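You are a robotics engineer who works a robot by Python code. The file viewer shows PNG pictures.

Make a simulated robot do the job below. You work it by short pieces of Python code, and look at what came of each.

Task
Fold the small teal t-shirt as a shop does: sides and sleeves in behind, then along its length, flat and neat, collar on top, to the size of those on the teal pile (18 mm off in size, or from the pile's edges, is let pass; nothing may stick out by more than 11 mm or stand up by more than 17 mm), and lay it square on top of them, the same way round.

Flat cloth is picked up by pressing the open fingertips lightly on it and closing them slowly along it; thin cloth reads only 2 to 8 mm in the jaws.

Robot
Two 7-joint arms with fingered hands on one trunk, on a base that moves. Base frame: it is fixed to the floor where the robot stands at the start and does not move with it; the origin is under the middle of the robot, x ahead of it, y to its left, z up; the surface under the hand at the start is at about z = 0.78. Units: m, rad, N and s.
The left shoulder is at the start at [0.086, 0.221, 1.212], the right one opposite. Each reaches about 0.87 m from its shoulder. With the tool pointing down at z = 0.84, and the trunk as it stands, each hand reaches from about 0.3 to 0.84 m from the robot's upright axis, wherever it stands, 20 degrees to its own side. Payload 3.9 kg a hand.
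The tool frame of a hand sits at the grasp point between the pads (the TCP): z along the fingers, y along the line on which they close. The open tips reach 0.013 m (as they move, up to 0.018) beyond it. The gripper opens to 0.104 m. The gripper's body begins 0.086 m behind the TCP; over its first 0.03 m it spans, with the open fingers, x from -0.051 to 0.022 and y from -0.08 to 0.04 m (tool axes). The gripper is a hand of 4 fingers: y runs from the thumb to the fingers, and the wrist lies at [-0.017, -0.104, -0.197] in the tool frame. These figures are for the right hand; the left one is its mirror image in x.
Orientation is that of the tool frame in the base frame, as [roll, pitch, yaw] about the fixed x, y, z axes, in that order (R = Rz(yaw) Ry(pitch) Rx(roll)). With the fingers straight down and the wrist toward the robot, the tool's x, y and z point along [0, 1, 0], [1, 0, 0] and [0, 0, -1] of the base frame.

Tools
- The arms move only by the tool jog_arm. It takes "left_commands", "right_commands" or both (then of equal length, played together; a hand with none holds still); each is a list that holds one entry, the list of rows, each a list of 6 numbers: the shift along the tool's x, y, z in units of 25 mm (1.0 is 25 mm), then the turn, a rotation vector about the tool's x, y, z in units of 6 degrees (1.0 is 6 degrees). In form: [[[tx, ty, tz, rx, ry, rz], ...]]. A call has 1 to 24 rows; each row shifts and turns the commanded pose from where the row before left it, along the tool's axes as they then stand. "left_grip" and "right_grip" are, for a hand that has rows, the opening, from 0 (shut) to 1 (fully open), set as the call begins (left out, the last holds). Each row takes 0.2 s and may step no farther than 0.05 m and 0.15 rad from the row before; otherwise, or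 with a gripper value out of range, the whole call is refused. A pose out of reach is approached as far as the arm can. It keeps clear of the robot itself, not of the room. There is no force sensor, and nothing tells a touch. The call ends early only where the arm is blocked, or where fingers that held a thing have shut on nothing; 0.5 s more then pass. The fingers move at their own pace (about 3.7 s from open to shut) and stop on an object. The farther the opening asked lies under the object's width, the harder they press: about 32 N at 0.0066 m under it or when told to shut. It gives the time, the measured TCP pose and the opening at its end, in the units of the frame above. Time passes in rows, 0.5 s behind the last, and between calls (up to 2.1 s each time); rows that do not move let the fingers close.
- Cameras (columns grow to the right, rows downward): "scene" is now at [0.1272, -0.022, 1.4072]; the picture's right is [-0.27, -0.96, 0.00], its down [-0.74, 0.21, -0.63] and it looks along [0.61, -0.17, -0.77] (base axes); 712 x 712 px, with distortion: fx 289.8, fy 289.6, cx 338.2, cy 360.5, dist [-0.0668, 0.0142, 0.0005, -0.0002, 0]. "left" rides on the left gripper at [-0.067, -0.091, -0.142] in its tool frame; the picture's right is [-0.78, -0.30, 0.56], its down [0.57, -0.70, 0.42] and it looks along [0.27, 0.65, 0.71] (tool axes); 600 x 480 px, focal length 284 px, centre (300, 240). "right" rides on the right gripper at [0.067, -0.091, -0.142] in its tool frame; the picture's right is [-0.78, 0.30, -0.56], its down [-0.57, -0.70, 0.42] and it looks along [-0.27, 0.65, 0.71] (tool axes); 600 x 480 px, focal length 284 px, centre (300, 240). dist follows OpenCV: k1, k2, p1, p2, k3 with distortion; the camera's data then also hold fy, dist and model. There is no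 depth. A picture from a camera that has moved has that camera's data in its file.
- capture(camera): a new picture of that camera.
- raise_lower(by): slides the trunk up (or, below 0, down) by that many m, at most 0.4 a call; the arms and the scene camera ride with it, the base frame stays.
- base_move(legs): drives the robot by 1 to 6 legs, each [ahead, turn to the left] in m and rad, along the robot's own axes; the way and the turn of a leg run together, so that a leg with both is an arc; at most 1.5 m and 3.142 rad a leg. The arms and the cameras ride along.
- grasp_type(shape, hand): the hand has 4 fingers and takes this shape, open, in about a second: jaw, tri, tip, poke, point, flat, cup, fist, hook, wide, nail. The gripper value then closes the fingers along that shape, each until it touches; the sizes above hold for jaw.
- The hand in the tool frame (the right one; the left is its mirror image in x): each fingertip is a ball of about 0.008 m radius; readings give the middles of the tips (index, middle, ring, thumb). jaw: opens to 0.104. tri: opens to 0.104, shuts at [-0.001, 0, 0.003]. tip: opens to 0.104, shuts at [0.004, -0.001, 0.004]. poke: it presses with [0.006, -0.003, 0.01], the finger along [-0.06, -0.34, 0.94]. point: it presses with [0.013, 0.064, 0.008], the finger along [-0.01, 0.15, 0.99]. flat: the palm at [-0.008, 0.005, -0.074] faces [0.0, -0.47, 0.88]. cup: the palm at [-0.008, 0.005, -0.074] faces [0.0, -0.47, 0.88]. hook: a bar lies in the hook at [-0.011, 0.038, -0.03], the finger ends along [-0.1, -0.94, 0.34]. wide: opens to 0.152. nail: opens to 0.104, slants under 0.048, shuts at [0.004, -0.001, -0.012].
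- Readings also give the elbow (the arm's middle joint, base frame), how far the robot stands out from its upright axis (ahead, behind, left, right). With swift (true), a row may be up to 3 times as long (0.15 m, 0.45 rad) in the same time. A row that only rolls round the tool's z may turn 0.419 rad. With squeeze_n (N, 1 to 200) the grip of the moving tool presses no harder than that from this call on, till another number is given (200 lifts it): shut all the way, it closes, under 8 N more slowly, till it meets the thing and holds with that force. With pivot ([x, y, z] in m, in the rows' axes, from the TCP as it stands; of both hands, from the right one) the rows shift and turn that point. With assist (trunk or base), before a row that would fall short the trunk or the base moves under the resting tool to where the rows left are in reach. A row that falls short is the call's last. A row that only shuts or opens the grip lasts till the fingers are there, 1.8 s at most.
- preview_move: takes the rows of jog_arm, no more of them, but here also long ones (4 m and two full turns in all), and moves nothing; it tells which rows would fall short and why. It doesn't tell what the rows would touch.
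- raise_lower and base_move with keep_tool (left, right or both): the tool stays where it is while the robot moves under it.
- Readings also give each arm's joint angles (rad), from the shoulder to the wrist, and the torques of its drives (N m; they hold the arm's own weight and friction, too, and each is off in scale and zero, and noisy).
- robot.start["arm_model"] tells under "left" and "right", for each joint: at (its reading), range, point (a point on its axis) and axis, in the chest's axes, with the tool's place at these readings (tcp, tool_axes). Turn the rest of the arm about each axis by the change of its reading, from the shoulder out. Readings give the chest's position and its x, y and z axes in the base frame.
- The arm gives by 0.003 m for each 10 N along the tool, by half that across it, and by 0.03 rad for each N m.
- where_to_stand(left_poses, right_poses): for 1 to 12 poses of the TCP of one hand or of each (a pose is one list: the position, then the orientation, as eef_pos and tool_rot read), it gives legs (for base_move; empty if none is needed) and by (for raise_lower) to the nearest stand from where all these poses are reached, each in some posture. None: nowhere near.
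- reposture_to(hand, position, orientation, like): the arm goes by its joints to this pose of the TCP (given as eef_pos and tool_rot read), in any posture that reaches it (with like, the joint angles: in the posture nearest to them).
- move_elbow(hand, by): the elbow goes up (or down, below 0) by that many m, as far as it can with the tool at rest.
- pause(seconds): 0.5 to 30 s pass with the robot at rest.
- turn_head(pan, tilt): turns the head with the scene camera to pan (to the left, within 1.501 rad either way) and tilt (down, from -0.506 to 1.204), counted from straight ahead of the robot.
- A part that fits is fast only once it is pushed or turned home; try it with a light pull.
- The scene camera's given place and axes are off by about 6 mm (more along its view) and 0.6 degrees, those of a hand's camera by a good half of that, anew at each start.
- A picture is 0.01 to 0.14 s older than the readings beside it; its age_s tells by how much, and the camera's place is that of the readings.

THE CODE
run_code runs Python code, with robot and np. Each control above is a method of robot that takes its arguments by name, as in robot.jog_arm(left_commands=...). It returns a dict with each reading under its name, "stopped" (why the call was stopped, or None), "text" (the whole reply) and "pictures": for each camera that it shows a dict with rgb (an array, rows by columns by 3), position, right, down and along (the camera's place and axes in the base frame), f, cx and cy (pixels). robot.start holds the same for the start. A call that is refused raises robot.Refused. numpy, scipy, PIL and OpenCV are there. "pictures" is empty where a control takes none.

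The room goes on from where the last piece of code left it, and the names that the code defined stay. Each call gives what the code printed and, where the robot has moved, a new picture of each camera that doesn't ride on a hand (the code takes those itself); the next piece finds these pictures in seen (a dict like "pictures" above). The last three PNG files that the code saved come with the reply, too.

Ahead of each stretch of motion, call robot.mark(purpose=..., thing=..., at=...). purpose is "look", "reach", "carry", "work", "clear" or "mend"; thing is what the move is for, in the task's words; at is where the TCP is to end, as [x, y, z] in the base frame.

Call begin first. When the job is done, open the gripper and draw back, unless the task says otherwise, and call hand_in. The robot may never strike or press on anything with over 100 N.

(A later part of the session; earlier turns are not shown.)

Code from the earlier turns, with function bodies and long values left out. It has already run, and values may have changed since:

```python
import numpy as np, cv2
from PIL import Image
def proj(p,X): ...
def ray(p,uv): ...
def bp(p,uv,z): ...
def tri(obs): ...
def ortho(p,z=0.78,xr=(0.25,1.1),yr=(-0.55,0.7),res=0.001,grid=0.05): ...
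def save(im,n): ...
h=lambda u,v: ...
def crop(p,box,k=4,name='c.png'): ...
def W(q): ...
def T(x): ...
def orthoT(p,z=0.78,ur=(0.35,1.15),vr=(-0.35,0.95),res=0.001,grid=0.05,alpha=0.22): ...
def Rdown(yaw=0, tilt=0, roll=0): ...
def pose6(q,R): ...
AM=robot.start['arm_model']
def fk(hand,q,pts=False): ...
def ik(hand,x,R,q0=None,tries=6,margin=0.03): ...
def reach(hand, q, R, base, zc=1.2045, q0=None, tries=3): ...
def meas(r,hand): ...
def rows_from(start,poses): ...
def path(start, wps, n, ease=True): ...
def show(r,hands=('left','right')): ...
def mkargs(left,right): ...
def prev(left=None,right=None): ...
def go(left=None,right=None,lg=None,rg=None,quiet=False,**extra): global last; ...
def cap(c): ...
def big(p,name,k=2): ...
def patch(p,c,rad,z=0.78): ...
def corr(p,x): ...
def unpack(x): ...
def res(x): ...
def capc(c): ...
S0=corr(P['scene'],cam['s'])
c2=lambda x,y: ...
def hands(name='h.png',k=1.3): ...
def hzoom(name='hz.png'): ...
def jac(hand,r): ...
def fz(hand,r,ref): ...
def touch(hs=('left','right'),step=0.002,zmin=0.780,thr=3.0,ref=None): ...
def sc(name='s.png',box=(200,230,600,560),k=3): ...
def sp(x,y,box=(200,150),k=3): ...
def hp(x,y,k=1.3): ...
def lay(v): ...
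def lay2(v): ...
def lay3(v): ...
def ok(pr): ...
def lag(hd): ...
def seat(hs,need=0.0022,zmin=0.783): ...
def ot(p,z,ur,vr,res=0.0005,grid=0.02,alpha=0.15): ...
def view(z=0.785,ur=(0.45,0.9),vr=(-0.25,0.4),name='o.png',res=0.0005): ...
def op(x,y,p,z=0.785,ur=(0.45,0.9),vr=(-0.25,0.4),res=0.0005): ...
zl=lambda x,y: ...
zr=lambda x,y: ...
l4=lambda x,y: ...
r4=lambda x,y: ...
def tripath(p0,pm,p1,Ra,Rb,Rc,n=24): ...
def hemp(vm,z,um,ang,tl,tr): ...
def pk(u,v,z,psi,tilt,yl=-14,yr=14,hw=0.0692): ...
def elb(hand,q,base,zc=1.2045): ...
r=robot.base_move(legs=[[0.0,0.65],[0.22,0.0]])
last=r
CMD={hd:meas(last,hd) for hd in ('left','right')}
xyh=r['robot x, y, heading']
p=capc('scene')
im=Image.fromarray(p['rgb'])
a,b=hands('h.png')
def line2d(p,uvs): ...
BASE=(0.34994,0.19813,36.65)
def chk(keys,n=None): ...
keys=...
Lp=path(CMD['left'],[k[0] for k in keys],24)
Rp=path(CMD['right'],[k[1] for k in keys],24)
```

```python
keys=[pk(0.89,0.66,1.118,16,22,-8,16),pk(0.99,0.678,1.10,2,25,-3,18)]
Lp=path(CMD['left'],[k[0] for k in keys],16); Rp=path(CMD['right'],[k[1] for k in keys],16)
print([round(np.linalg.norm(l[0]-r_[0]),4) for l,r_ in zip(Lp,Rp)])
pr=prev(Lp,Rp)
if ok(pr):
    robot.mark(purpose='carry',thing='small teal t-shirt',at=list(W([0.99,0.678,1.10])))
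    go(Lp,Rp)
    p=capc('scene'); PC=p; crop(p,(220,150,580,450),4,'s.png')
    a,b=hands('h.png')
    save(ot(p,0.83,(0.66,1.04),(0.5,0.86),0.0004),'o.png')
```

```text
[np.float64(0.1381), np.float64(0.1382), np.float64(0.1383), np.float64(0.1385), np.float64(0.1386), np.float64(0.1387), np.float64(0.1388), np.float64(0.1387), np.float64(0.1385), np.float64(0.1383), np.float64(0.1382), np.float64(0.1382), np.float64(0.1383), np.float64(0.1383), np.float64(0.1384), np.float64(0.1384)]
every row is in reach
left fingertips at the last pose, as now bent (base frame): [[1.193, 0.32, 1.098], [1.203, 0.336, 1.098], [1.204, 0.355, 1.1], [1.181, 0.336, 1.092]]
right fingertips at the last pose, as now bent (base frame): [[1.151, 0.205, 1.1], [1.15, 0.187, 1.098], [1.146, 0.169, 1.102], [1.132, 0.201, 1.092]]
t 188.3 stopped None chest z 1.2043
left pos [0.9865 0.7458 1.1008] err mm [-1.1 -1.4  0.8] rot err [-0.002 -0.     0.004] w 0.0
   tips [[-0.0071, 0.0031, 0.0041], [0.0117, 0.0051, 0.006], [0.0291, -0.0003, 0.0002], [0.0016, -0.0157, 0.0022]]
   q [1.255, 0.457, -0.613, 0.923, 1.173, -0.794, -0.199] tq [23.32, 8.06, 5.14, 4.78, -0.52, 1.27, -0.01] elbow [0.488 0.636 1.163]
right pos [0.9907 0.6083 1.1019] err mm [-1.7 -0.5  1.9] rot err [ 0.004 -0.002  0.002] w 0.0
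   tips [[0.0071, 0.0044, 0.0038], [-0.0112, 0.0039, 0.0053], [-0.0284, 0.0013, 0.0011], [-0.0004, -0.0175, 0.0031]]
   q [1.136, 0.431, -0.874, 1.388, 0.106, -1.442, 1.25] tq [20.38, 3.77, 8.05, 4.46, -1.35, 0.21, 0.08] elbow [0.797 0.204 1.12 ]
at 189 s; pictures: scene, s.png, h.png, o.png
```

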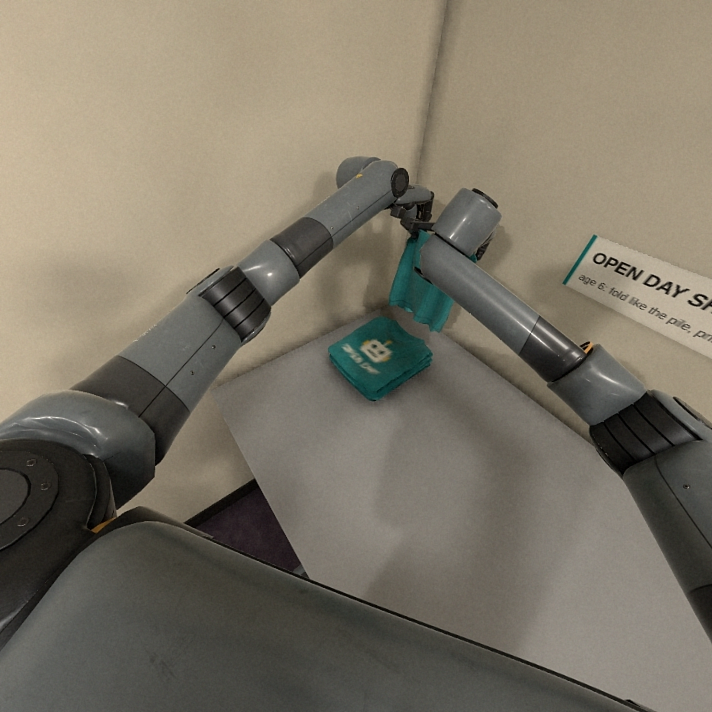

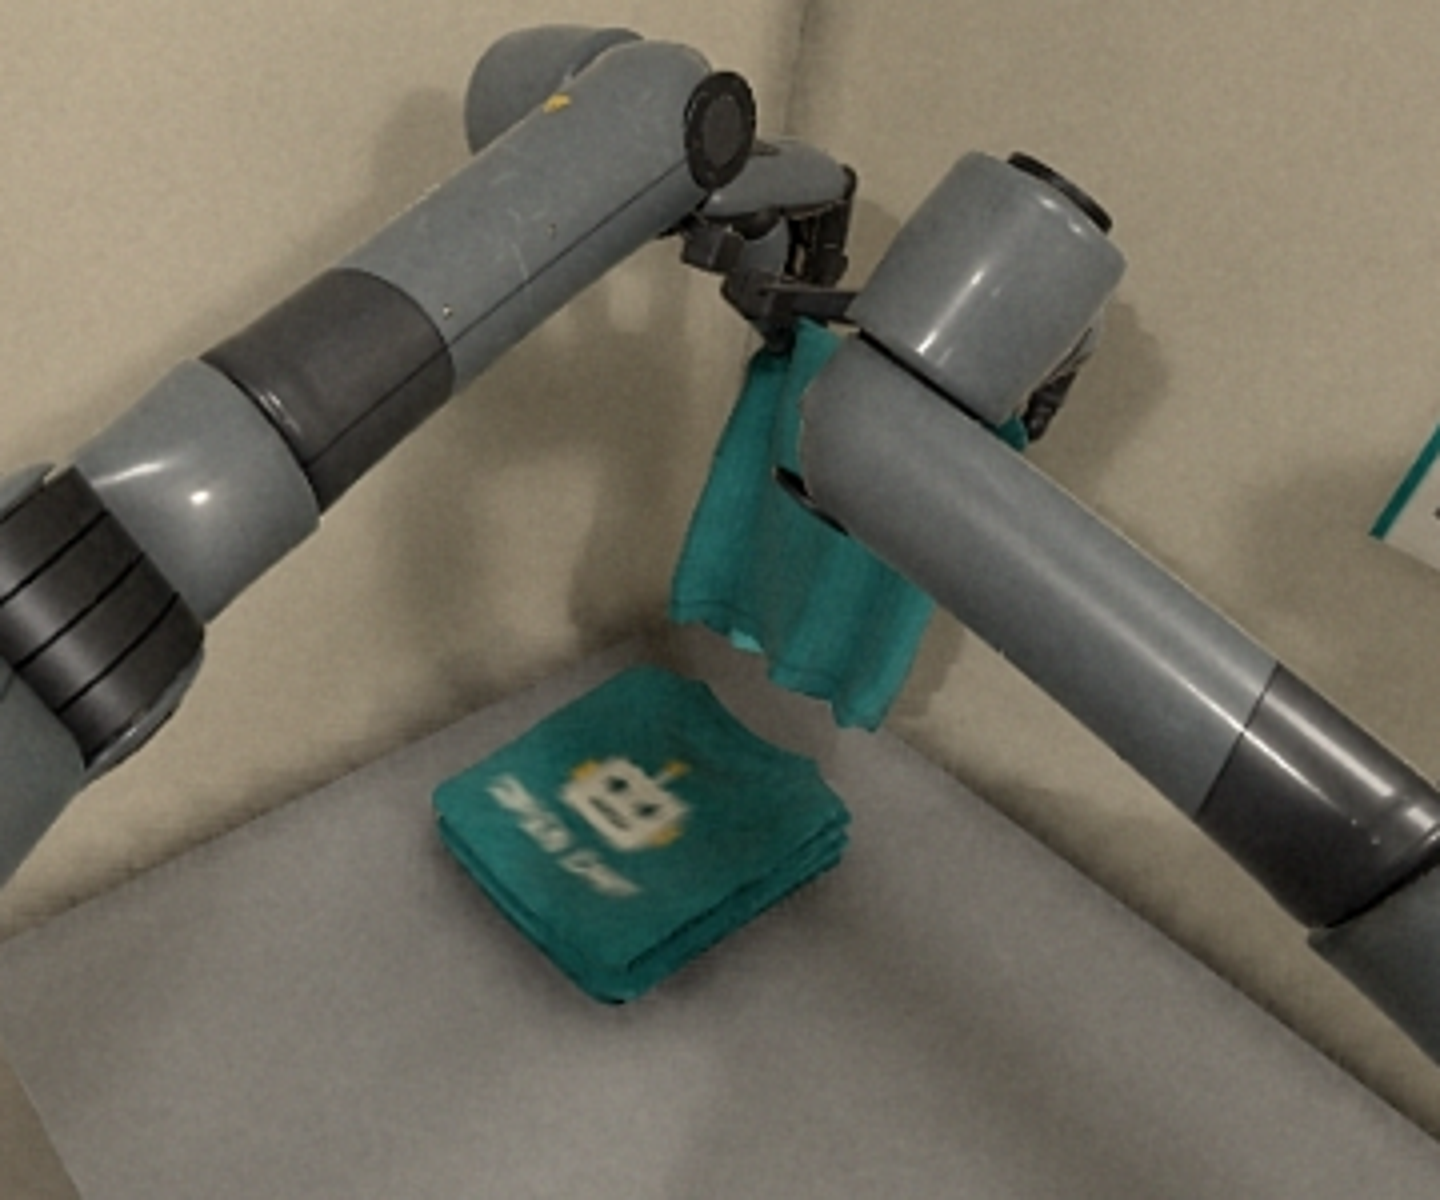

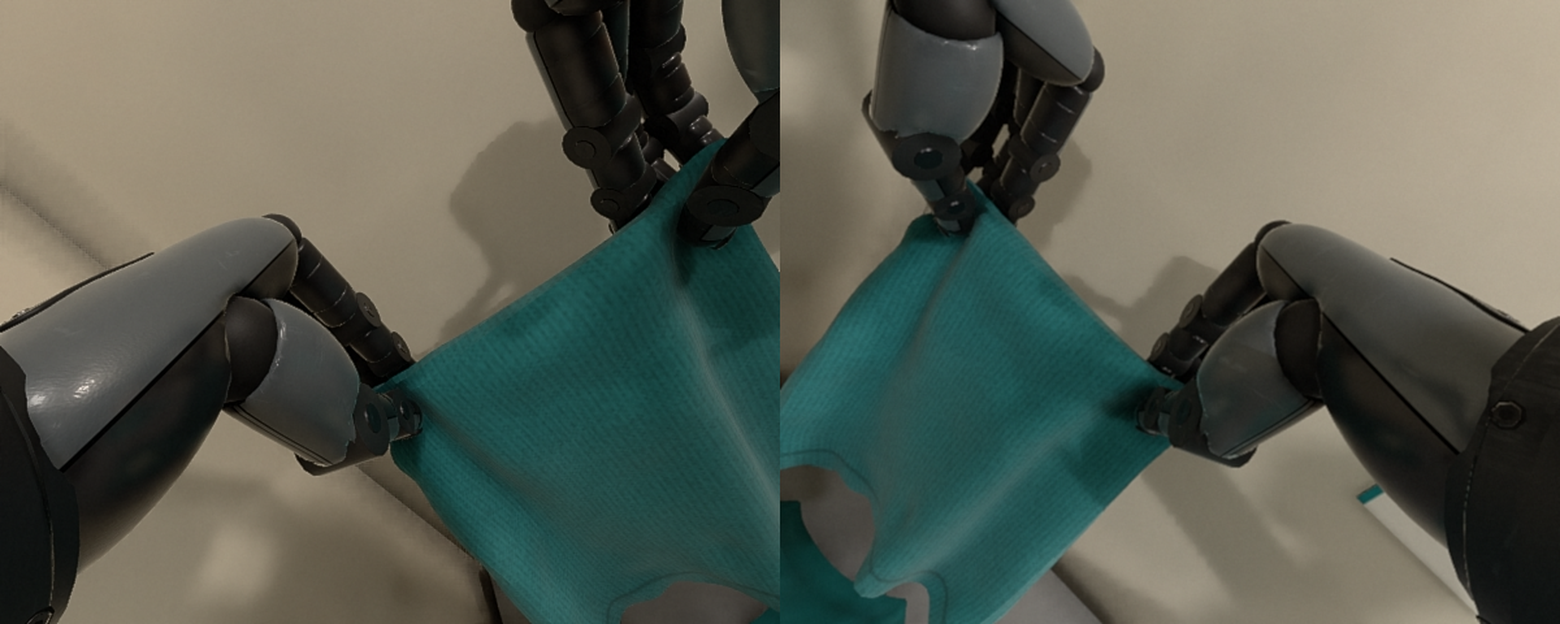

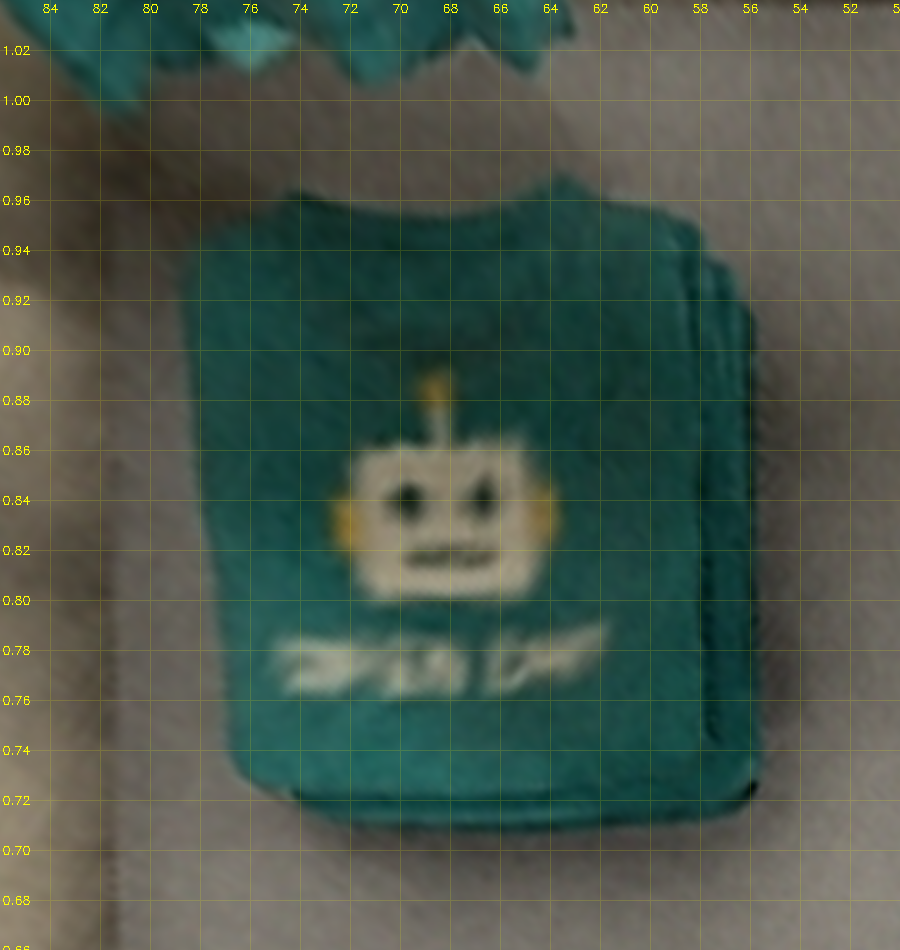

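```python
for nm,o in [('rtip',[(PC,(423.7,340.5)),(b,(96.5,460))]),('ltip',[(PC,(395.7,320.7)),(b,(14,385))])]:
    X,e=tri(o); print(nm,np.round(T(X),4),e)
print(T(S0['position']),T(PC['position']))
ims=[]
for z in (0.825,0.835):
    ims.append(np.hstack([ot(S0,z,(0.68,1.0),(0.53,0.83),0.0005),ot(PC,z,(0.68,1.0),(0.53,0.83),0.0005)]))
save(np.vstack(ims),'o.png')
im=Image.fromarray(np.hstack([a['rgb'][240:,300:],b['rgb'][240:,:300]])); im.resize((1800,720),Image.BICUBIC).save('h.png')
```

```text
rtip [0.9769 0.6357 0.8218] [array([ 0.3, -0. ]), array([-1.1,  0.2])]
ltip [0.9686 0.744  0.8232] [array([0.4, 0.1]), array([-1.9, -0.2])]
[0.12436834 0.03231247 1.40204232] [0.43319452 0.30008288 1.40469837]
at 189 s; pictures: o.png, h.png
```

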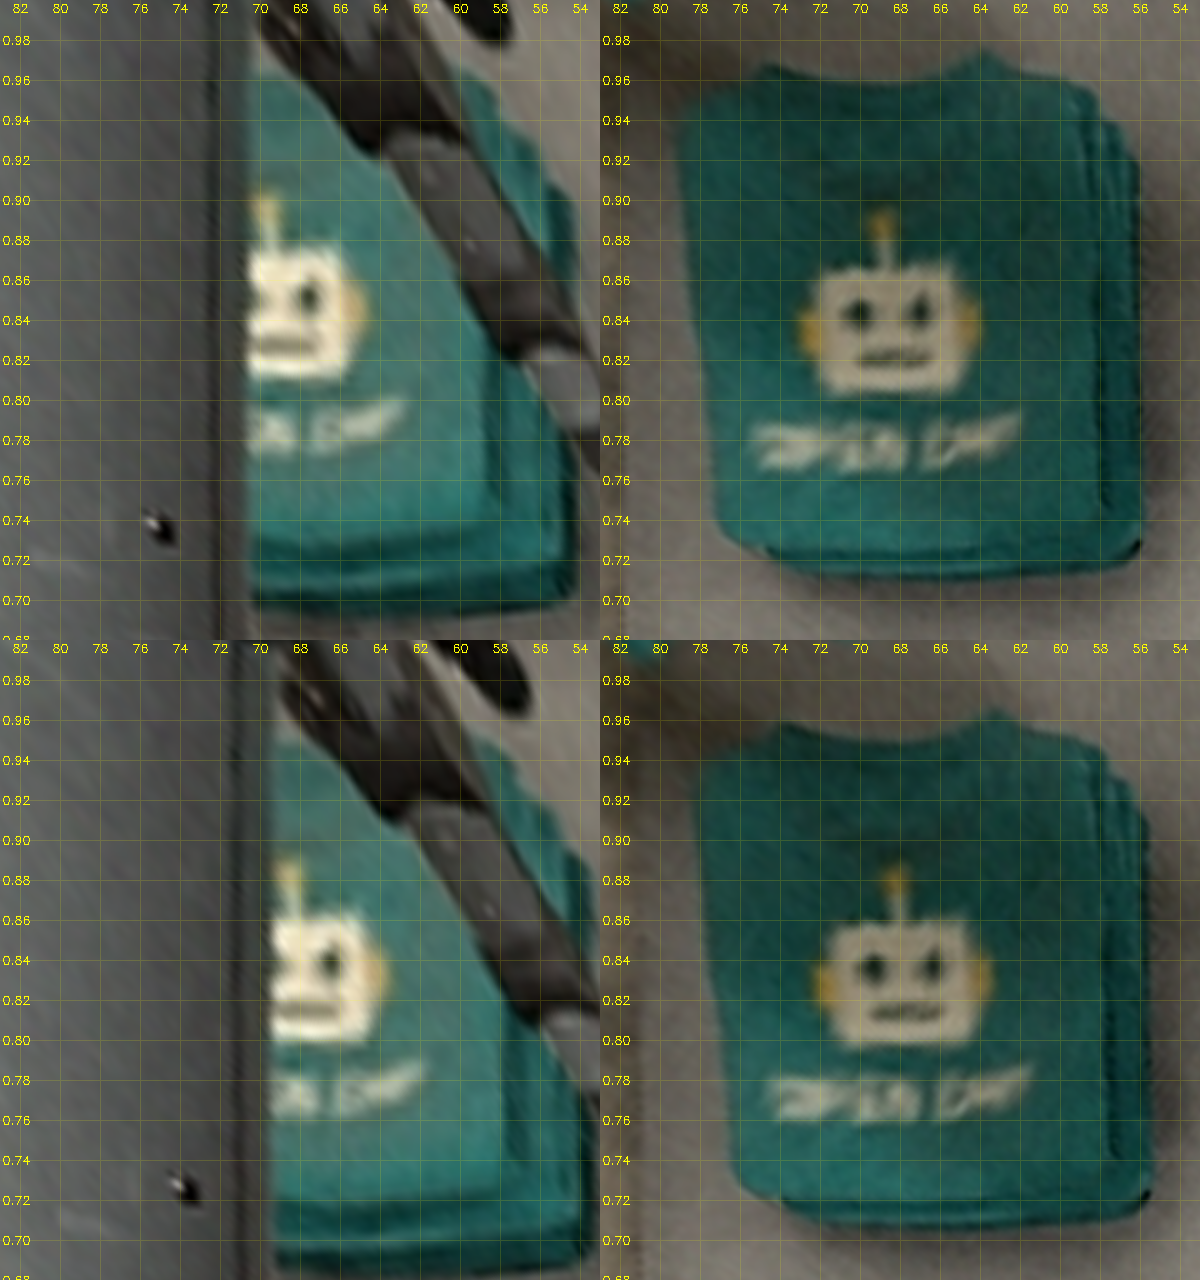

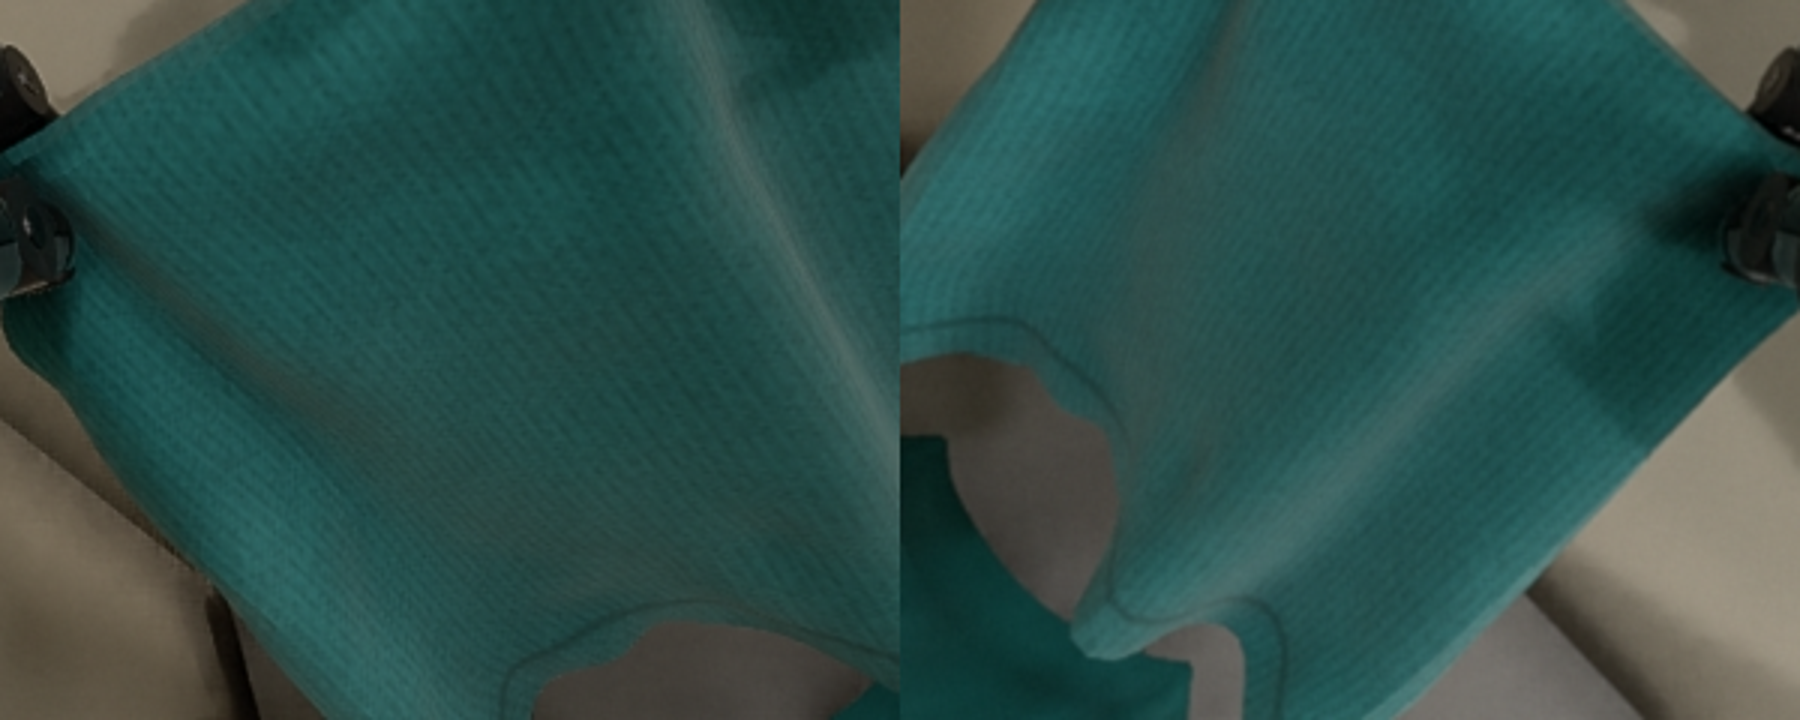

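```python
keys=[pk(0.995,0.684,1.068,2.5,26,-3,18),pk(0.962,0.684,1.04,2.5,29,-3,18),pk(0.885,0.682,0.975,2.5,37,-3,18)]
Lp=path(CMD['left'],[k[0] for k in keys],14); Rp=path(CMD['right'],[k[1] for k in keys],14)
pr=prev(Lp,Rp)
if ok(pr):
    robot.mark(purpose='carry',thing='small teal t-shirt',at=list(W([0.762,0.678,0.872])))
    go(Lp,Rp)
    p=capc('scene'); crop(p,(260,200,540,440),5,'s.png')
    a,b=hands('h.png')
```

```text
every row is in reach
left fingertips at the last pose, as now bent (base frame): [[1.098, 0.363, 0.974], [1.107, 0.378, 0.974], [1.107, 0.398, 0.976], [1.086, 0.377, 0.965]]
right fingertips at the last pose, as now bent (base frame): [[1.056, 0.248, 0.976], [1.056, 0.23, 0.975], [1.051, 0.212, 0.976], [1.039, 0.241, 0.964]]
t 192.8 stopped None chest z 1.204
left pos [0.8811 0.7501 0.9758] err mm [-0.9 -1.   0.8] rot err [0.    0.003 0.002] w 0.0
   tips [[-0.0071, 0.0031, 0.0041], [0.0112, 0.005, 0.0069], [0.0291, -0.0003, 0.0002], [0.0016, -0.0157, 0.0022]]
   q [0.654, 0.672, -0.538, 1.499, 1.084, -0.466, -0.192] tq [18.62, 8.1, 7.26, 4.97, -0.41, 1.13, -0.04] elbow [0.346 0.658 1.041]
right pos [0.8868 0.6123 0.9759] err mm [-1.3 -0.6  0.9] rot err [ 0.002 -0.003 -0.002] w 0.0
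   tips [[0.0075, 0.0039, 0.0056], [-0.0114, 0.0039, 0.0059], [-0.0297, 0.0012, 0.0009], [-0.0007, -0.0163, 0.0027]]
   q [0.906, 0.351, -1.171, 1.489, -0.337, -1.497, 1.607] tq [17.0, 0.69, 7.78, 5.43, -1.3, -0.33, 0.04] elbow [0.763 0.186 1.046]
at 193 s; pictures: scene, s.png, h.png
```

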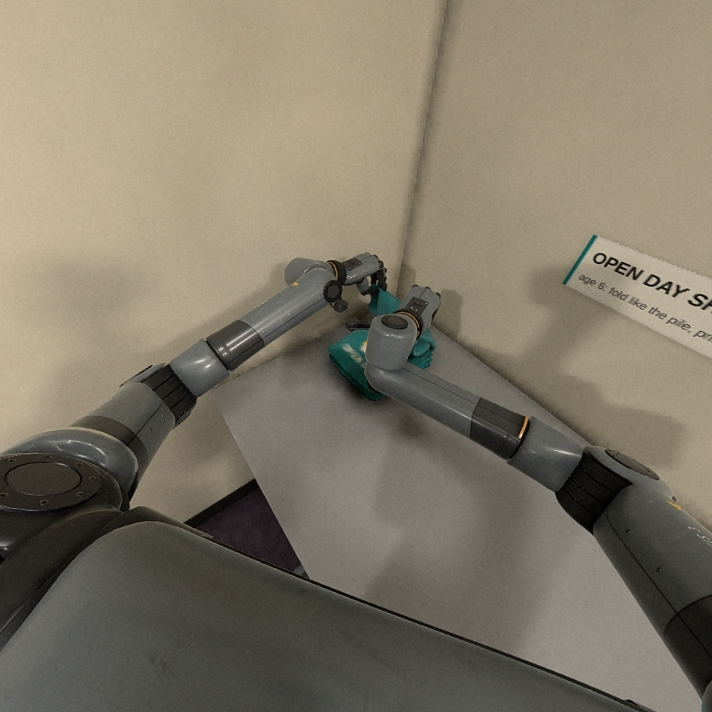

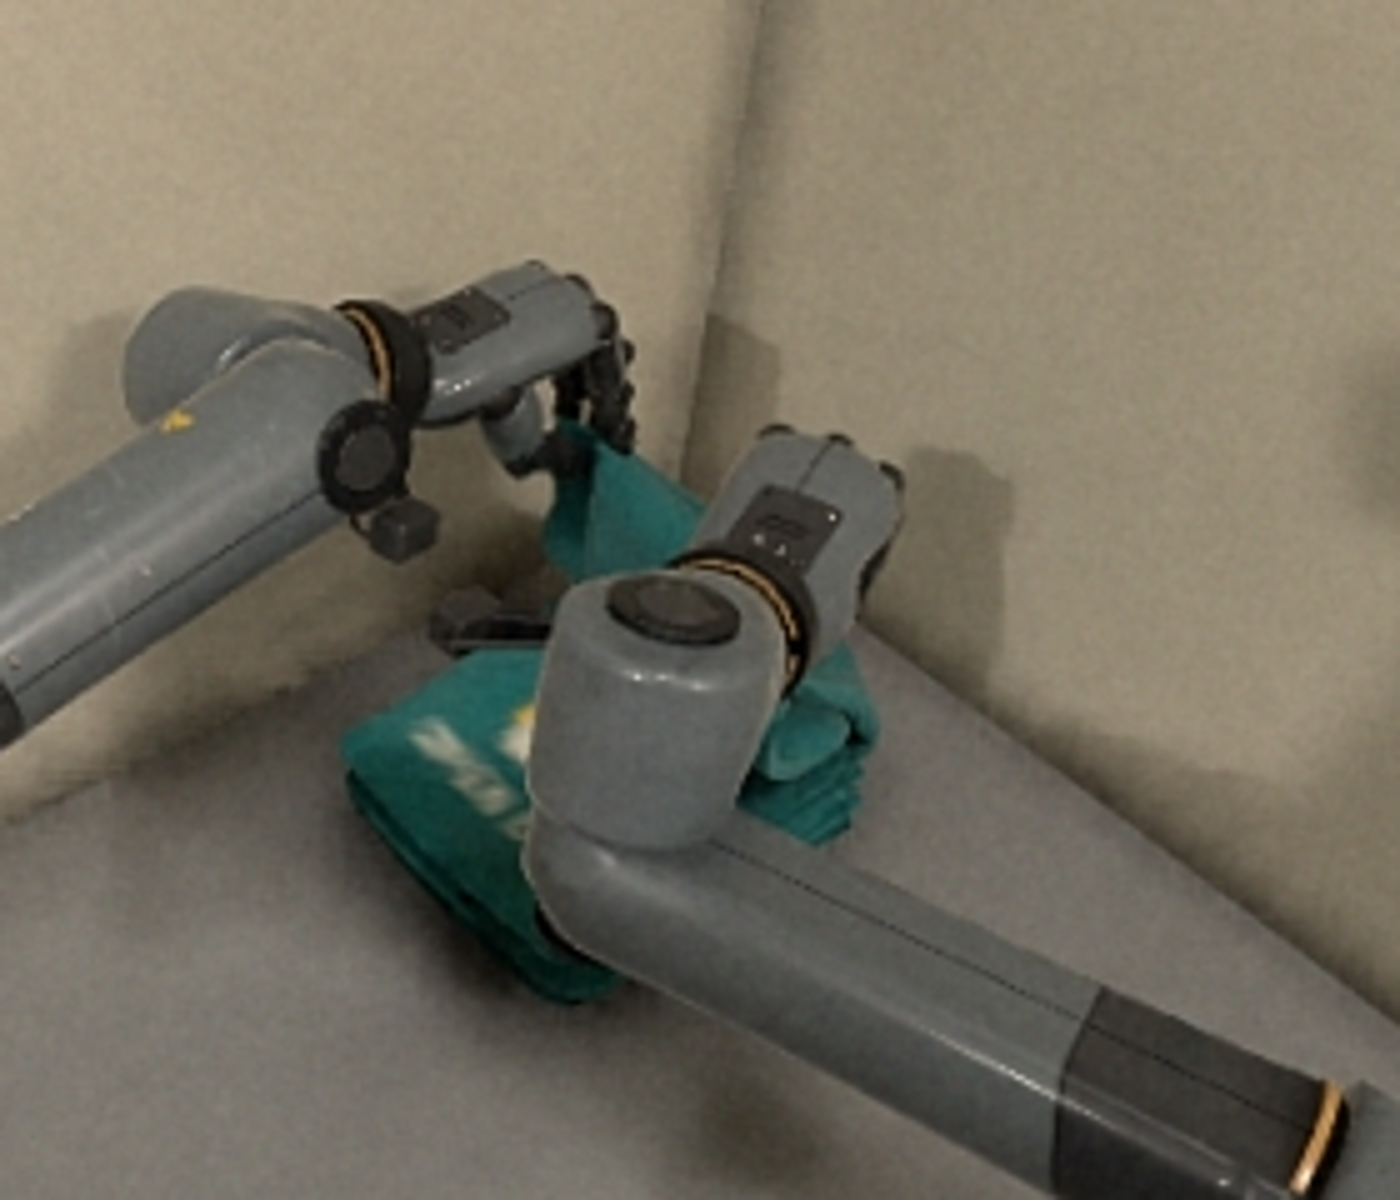

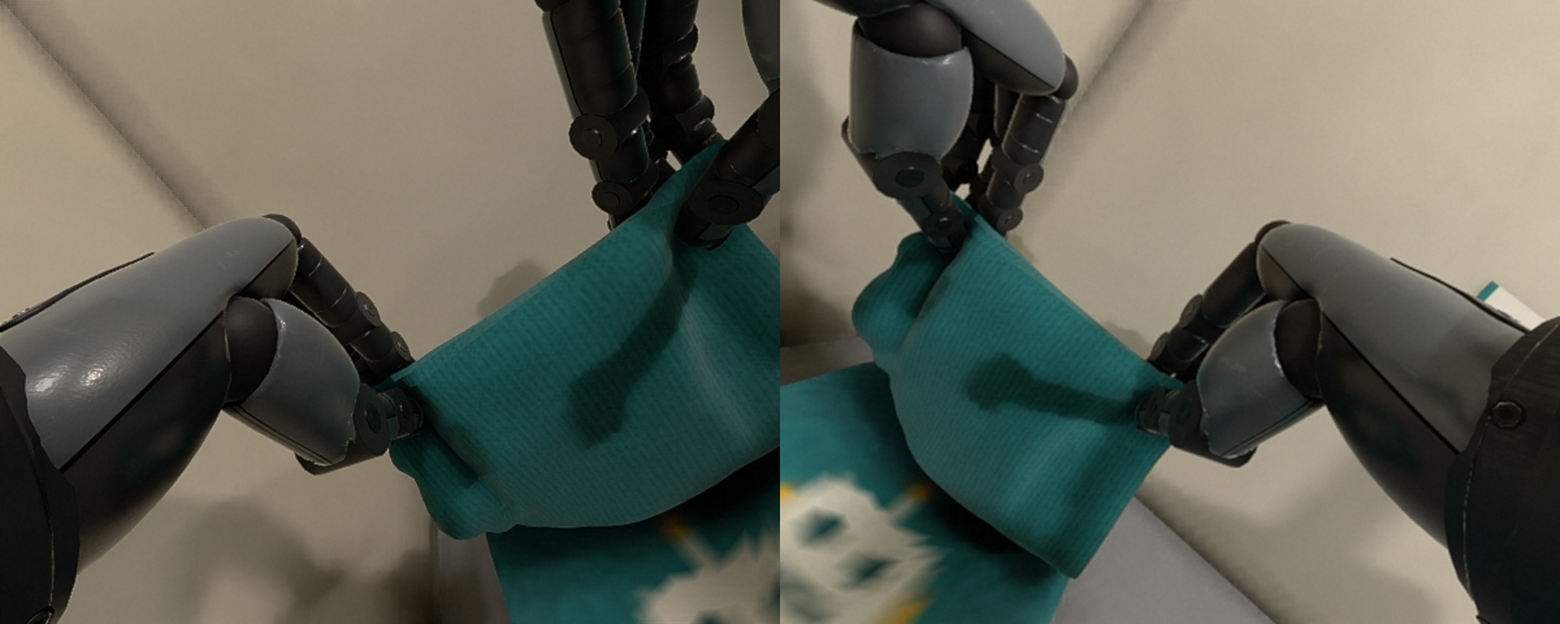

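```python
for nm,o in [('bulge',[(a,(335,400)),(b,(58,242)),(p,(369,309))]),('antenna',[(a,(672/1.3,528/1.3)),(b,(138/1.3,493/1.3))]),('antenna2',[(a,(672/1.3,528/1.3)),(b,(138/1.3,493/1.3)),(PC,(220+675/4,150+770/4))])]:
    X,e=tri(o); print(nm,np.round(T(X),4),e)
print('pile left edge',T(bp(a,[(487/1.3,537/1.3),(510/1.3,620/1.3)],0.827)),T(bp(b,[(0,385/1.3),(90/1.3,362/1.3)],0.827)))
print('pile right edge',T(bp(b,[(287/1.3,590/1.3),(272/1.3,622/1.3)],0.827)))
print(T(a['position']),T(b['position']))
im=Image.fromarray(np.hstack([a['rgb'][160:,250:],b['rgb'][160:,:350]])); im.resize((1750,800),Image.BICUBIC).save('h.png')
crop(p,(340,270,460,380),10,'s.png')
```

```text
bulge [0.8922 0.785  0.8808] [array([6. , 4.2]), array([-2.4, -2.9]), array([ 0.8, -1.2])]
antenna [0.8796 0.6824 0.8312] [array([-2.1, -4.2]), array([-3.6,  2.2])]
antenna2 [0.8807 0.6825 0.8303] [array([-2.6, -4.6]), array([-3.1,  2.1]), array([-0.2,  0.1])]
pile left edge [[0.92392262 0.78555335 0.827     ]
 [0.87020644 0.78112339 0.827     ]] [[0.87539499 0.78426054 0.827     ]
 [0.93061927 0.78684194 0.827     ]]
pile right edge [[0.90723111 0.57886642 0.827     ]
 [0.88650818 0.57750268 0.827     ]]
[0.72402102 0.68273686 1.03407404] [0.70962372 0.61923454 1.03664844]
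at 193 s; pictures: h.png, s.png
```

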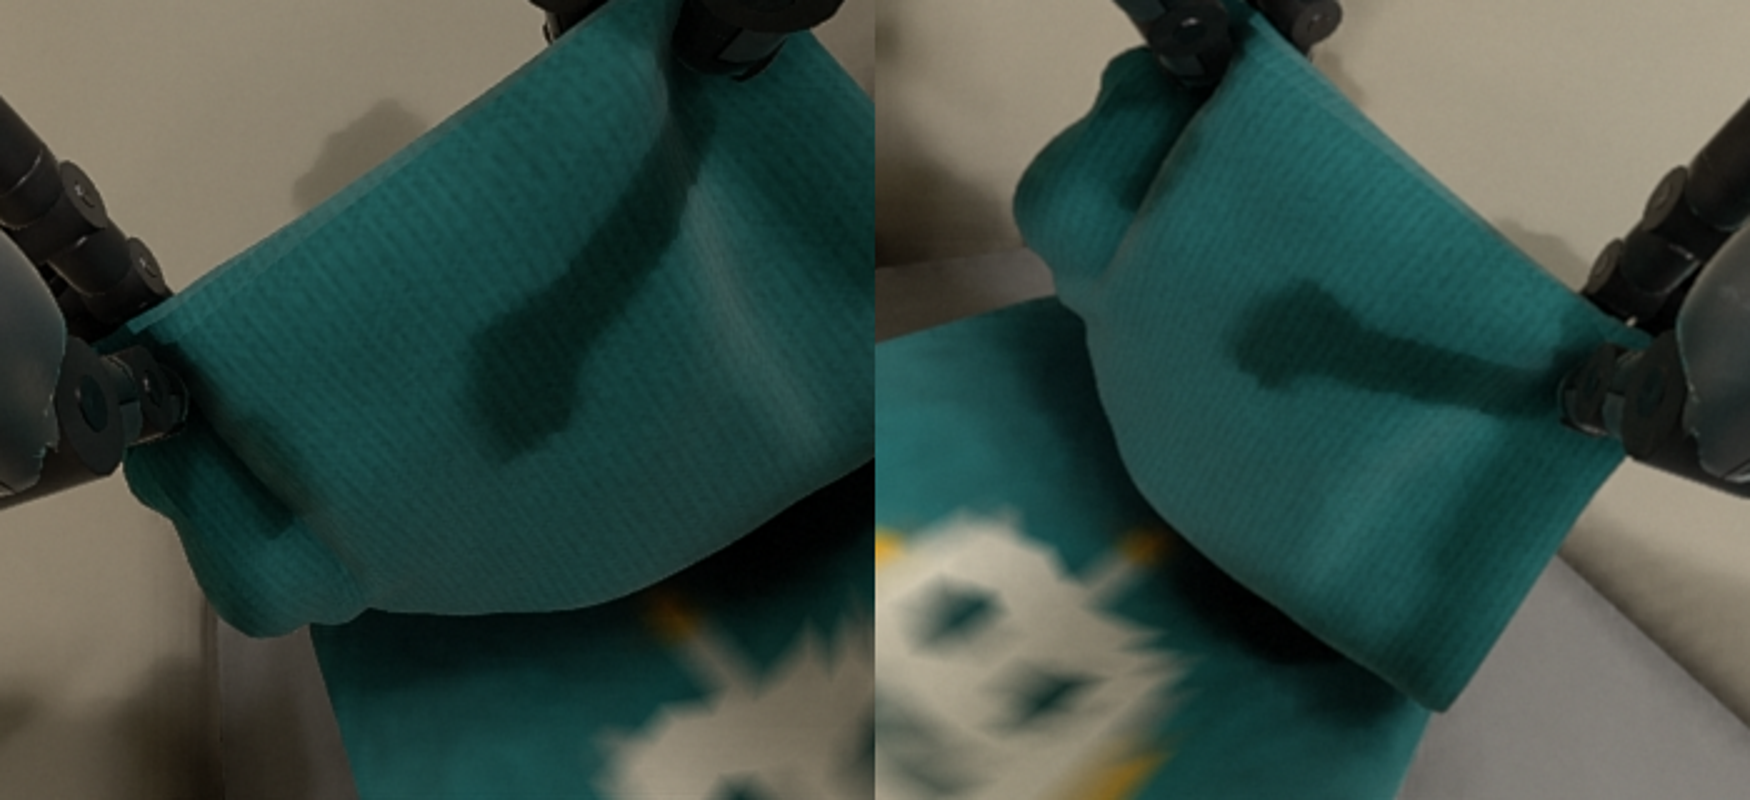

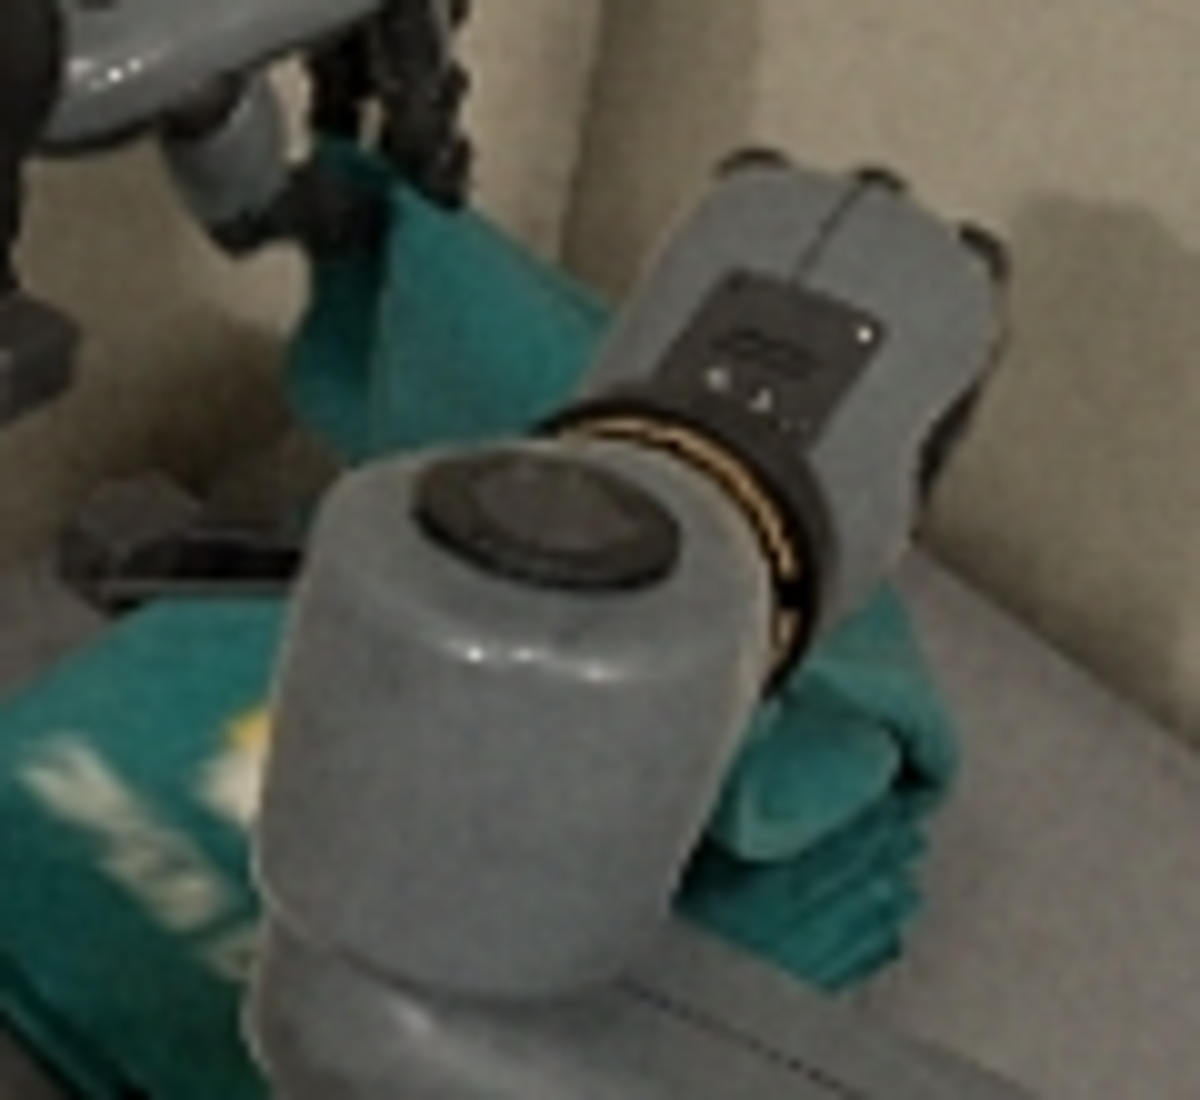

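```python
keys=[pk(0.835,0.680,0.935,2.5,44,-3,18),pk(0.785,0.678,0.898,2.5,50,-3,18)]
Lp=path(CMD['left'],[k[0] for k in keys],11); Rp=path(CMD['right'],[k[1] for k in keys],11)
pr=prev(Lp,Rp)
if ok(pr):
    go(Lp,Rp)
    p=capc('scene'); crop(p,(280,260,480,440),7,'s.png')
    a,b=hands('h.png')
```

```text
every row is in reach
left fingertips at the last pose, as now bent (base frame): [[1.003, 0.396, 0.899], [1.014, 0.411, 0.898], [1.012, 0.431, 0.899], [0.994, 0.409, 0.885]]
right fingertips at the last pose, as now bent (base frame): [[0.963, 0.281, 0.899], [0.963, 0.263, 0.898], [0.957, 0.244, 0.899], [0.948, 0.274, 0.885]]
t 195.6 stopped None chest z 1.205
left pos [0.7813 0.7461 0.8983] err mm [-0.7 -1.1  0.3] rot err [-0.003 -0.002 -0.   ] w 0.0
   tips [[-0.0068, 0.0032, 0.0037], [0.0106, 0.0067, 0.0066], [0.0291, -0.0003, 0.0002], [0.0016, -0.0146, 0.0015]]
   q [0.232, 0.677, -0.274, 1.646, 1.852, -0.353, -1.124] tq [13.84, 8.24, 6.27, 5.9, 0.21, 0.68, 0.03] elbow [0.247 0.615 0.988]
right pos [0.7871 0.6084 0.8989] err mm [-0.9 -0.4  0.9] rot err [0.001 0.004 0.001] w 0.0
   tips [[0.0075, 0.0039, 0.0056], [-0.0114, 0.0039, 0.0059], [-0.03, 0.0016, 0.0011], [-0.0007, -0.0163, 0.0027]]
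   q [0.794, 0.178, -1.438, 1.321, -0.665, -1.642, 1.873] tq [13.7, -1.44, 6.76, 5.71, -1.03, -0.74, -0.02] elbow [0.712 0.2   1.005]
at 196 s; pictures: scene, s.png, h.png
```

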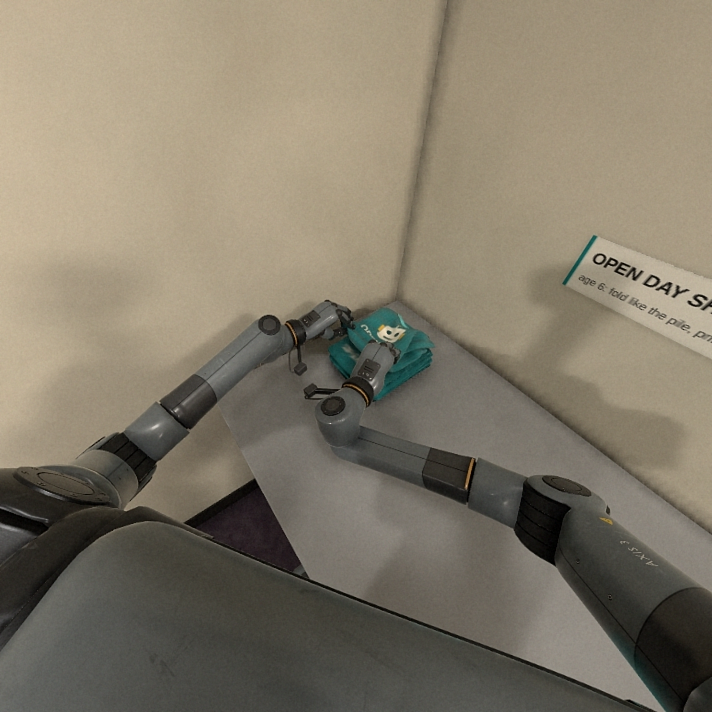

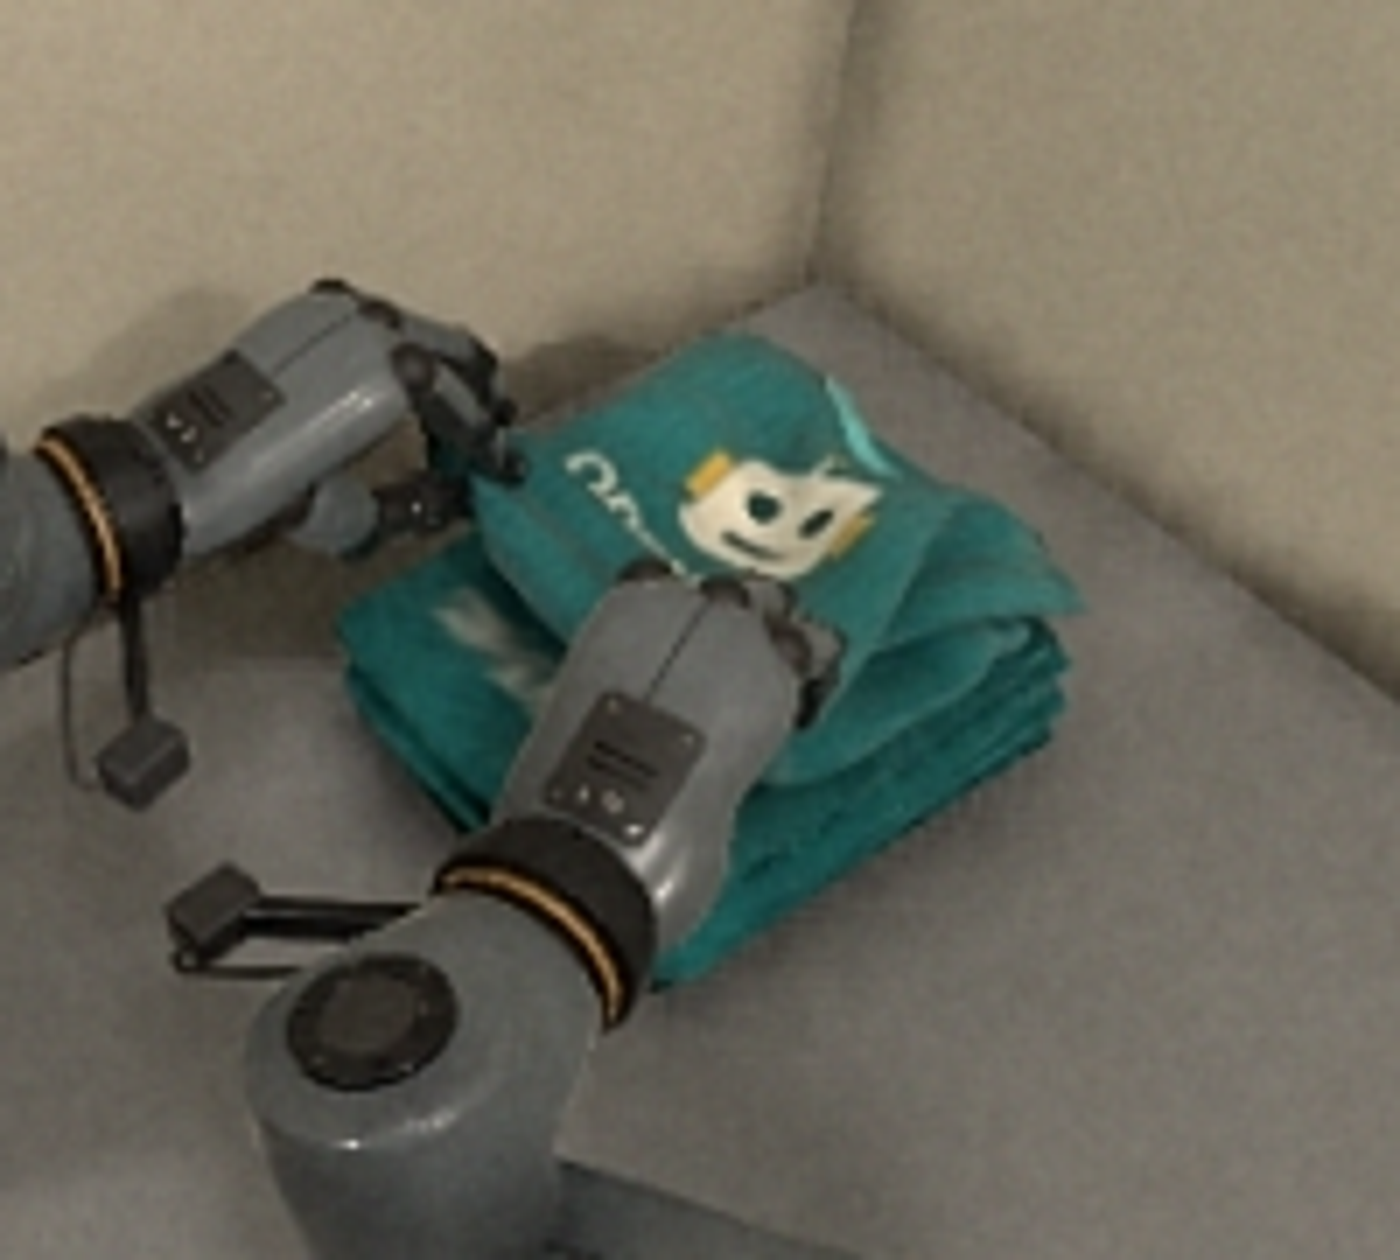

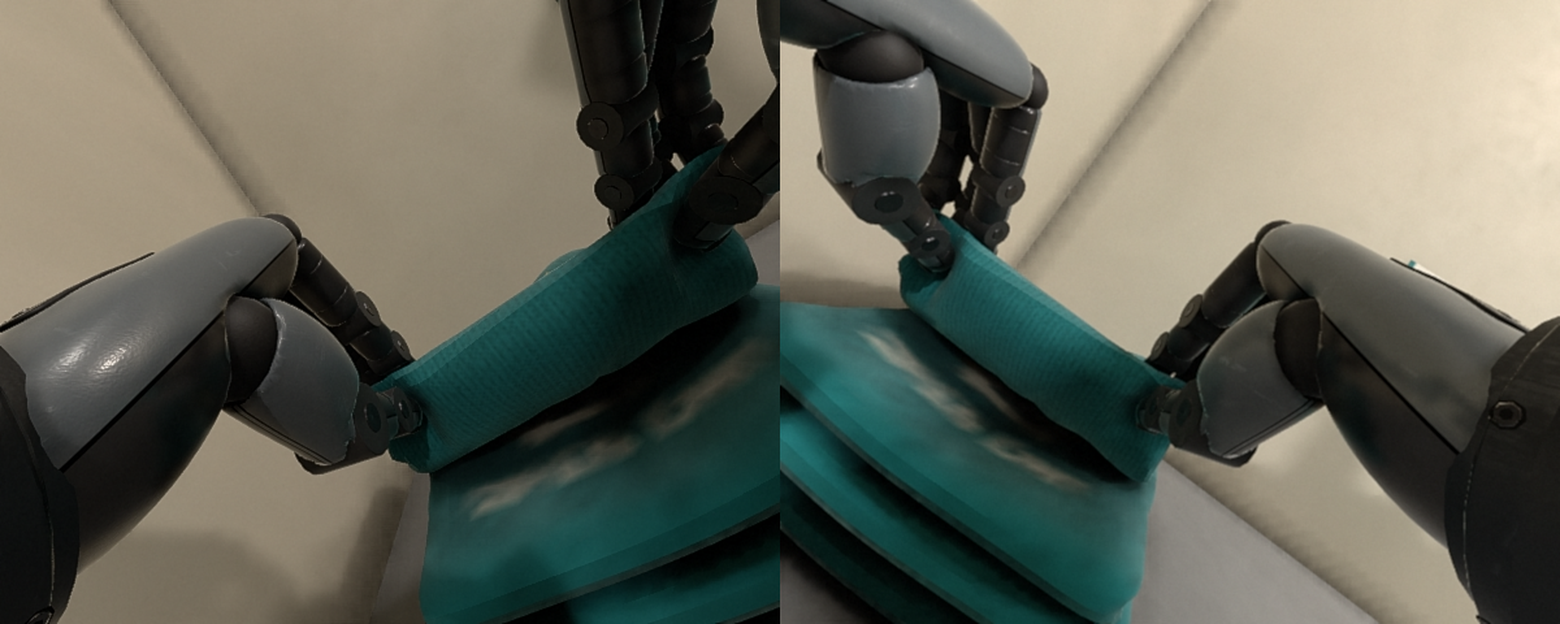

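```python
PD=p
save(np.hstack([ot(PC,0.825,(0.68,1.02),(0.53,0.83),0.0004),ot(p,0.848,(0.68,1.02),(0.53,0.83),0.0004)]),'o.png')
save(np.hstack([ot(a,0.825,(0.68,0.86),(0.55,0.82),0.0003),ot(b,0.825,(0.68,0.86),(0.55,0.82),0.0003)]),'h.png')
print(T(a['position']),T(b['position']))
```

```text
[0.61543539 0.67879971 0.91914742] [0.60160818 0.61154671 0.92228421]
at 196 s; pictures: o.png, h.png
```

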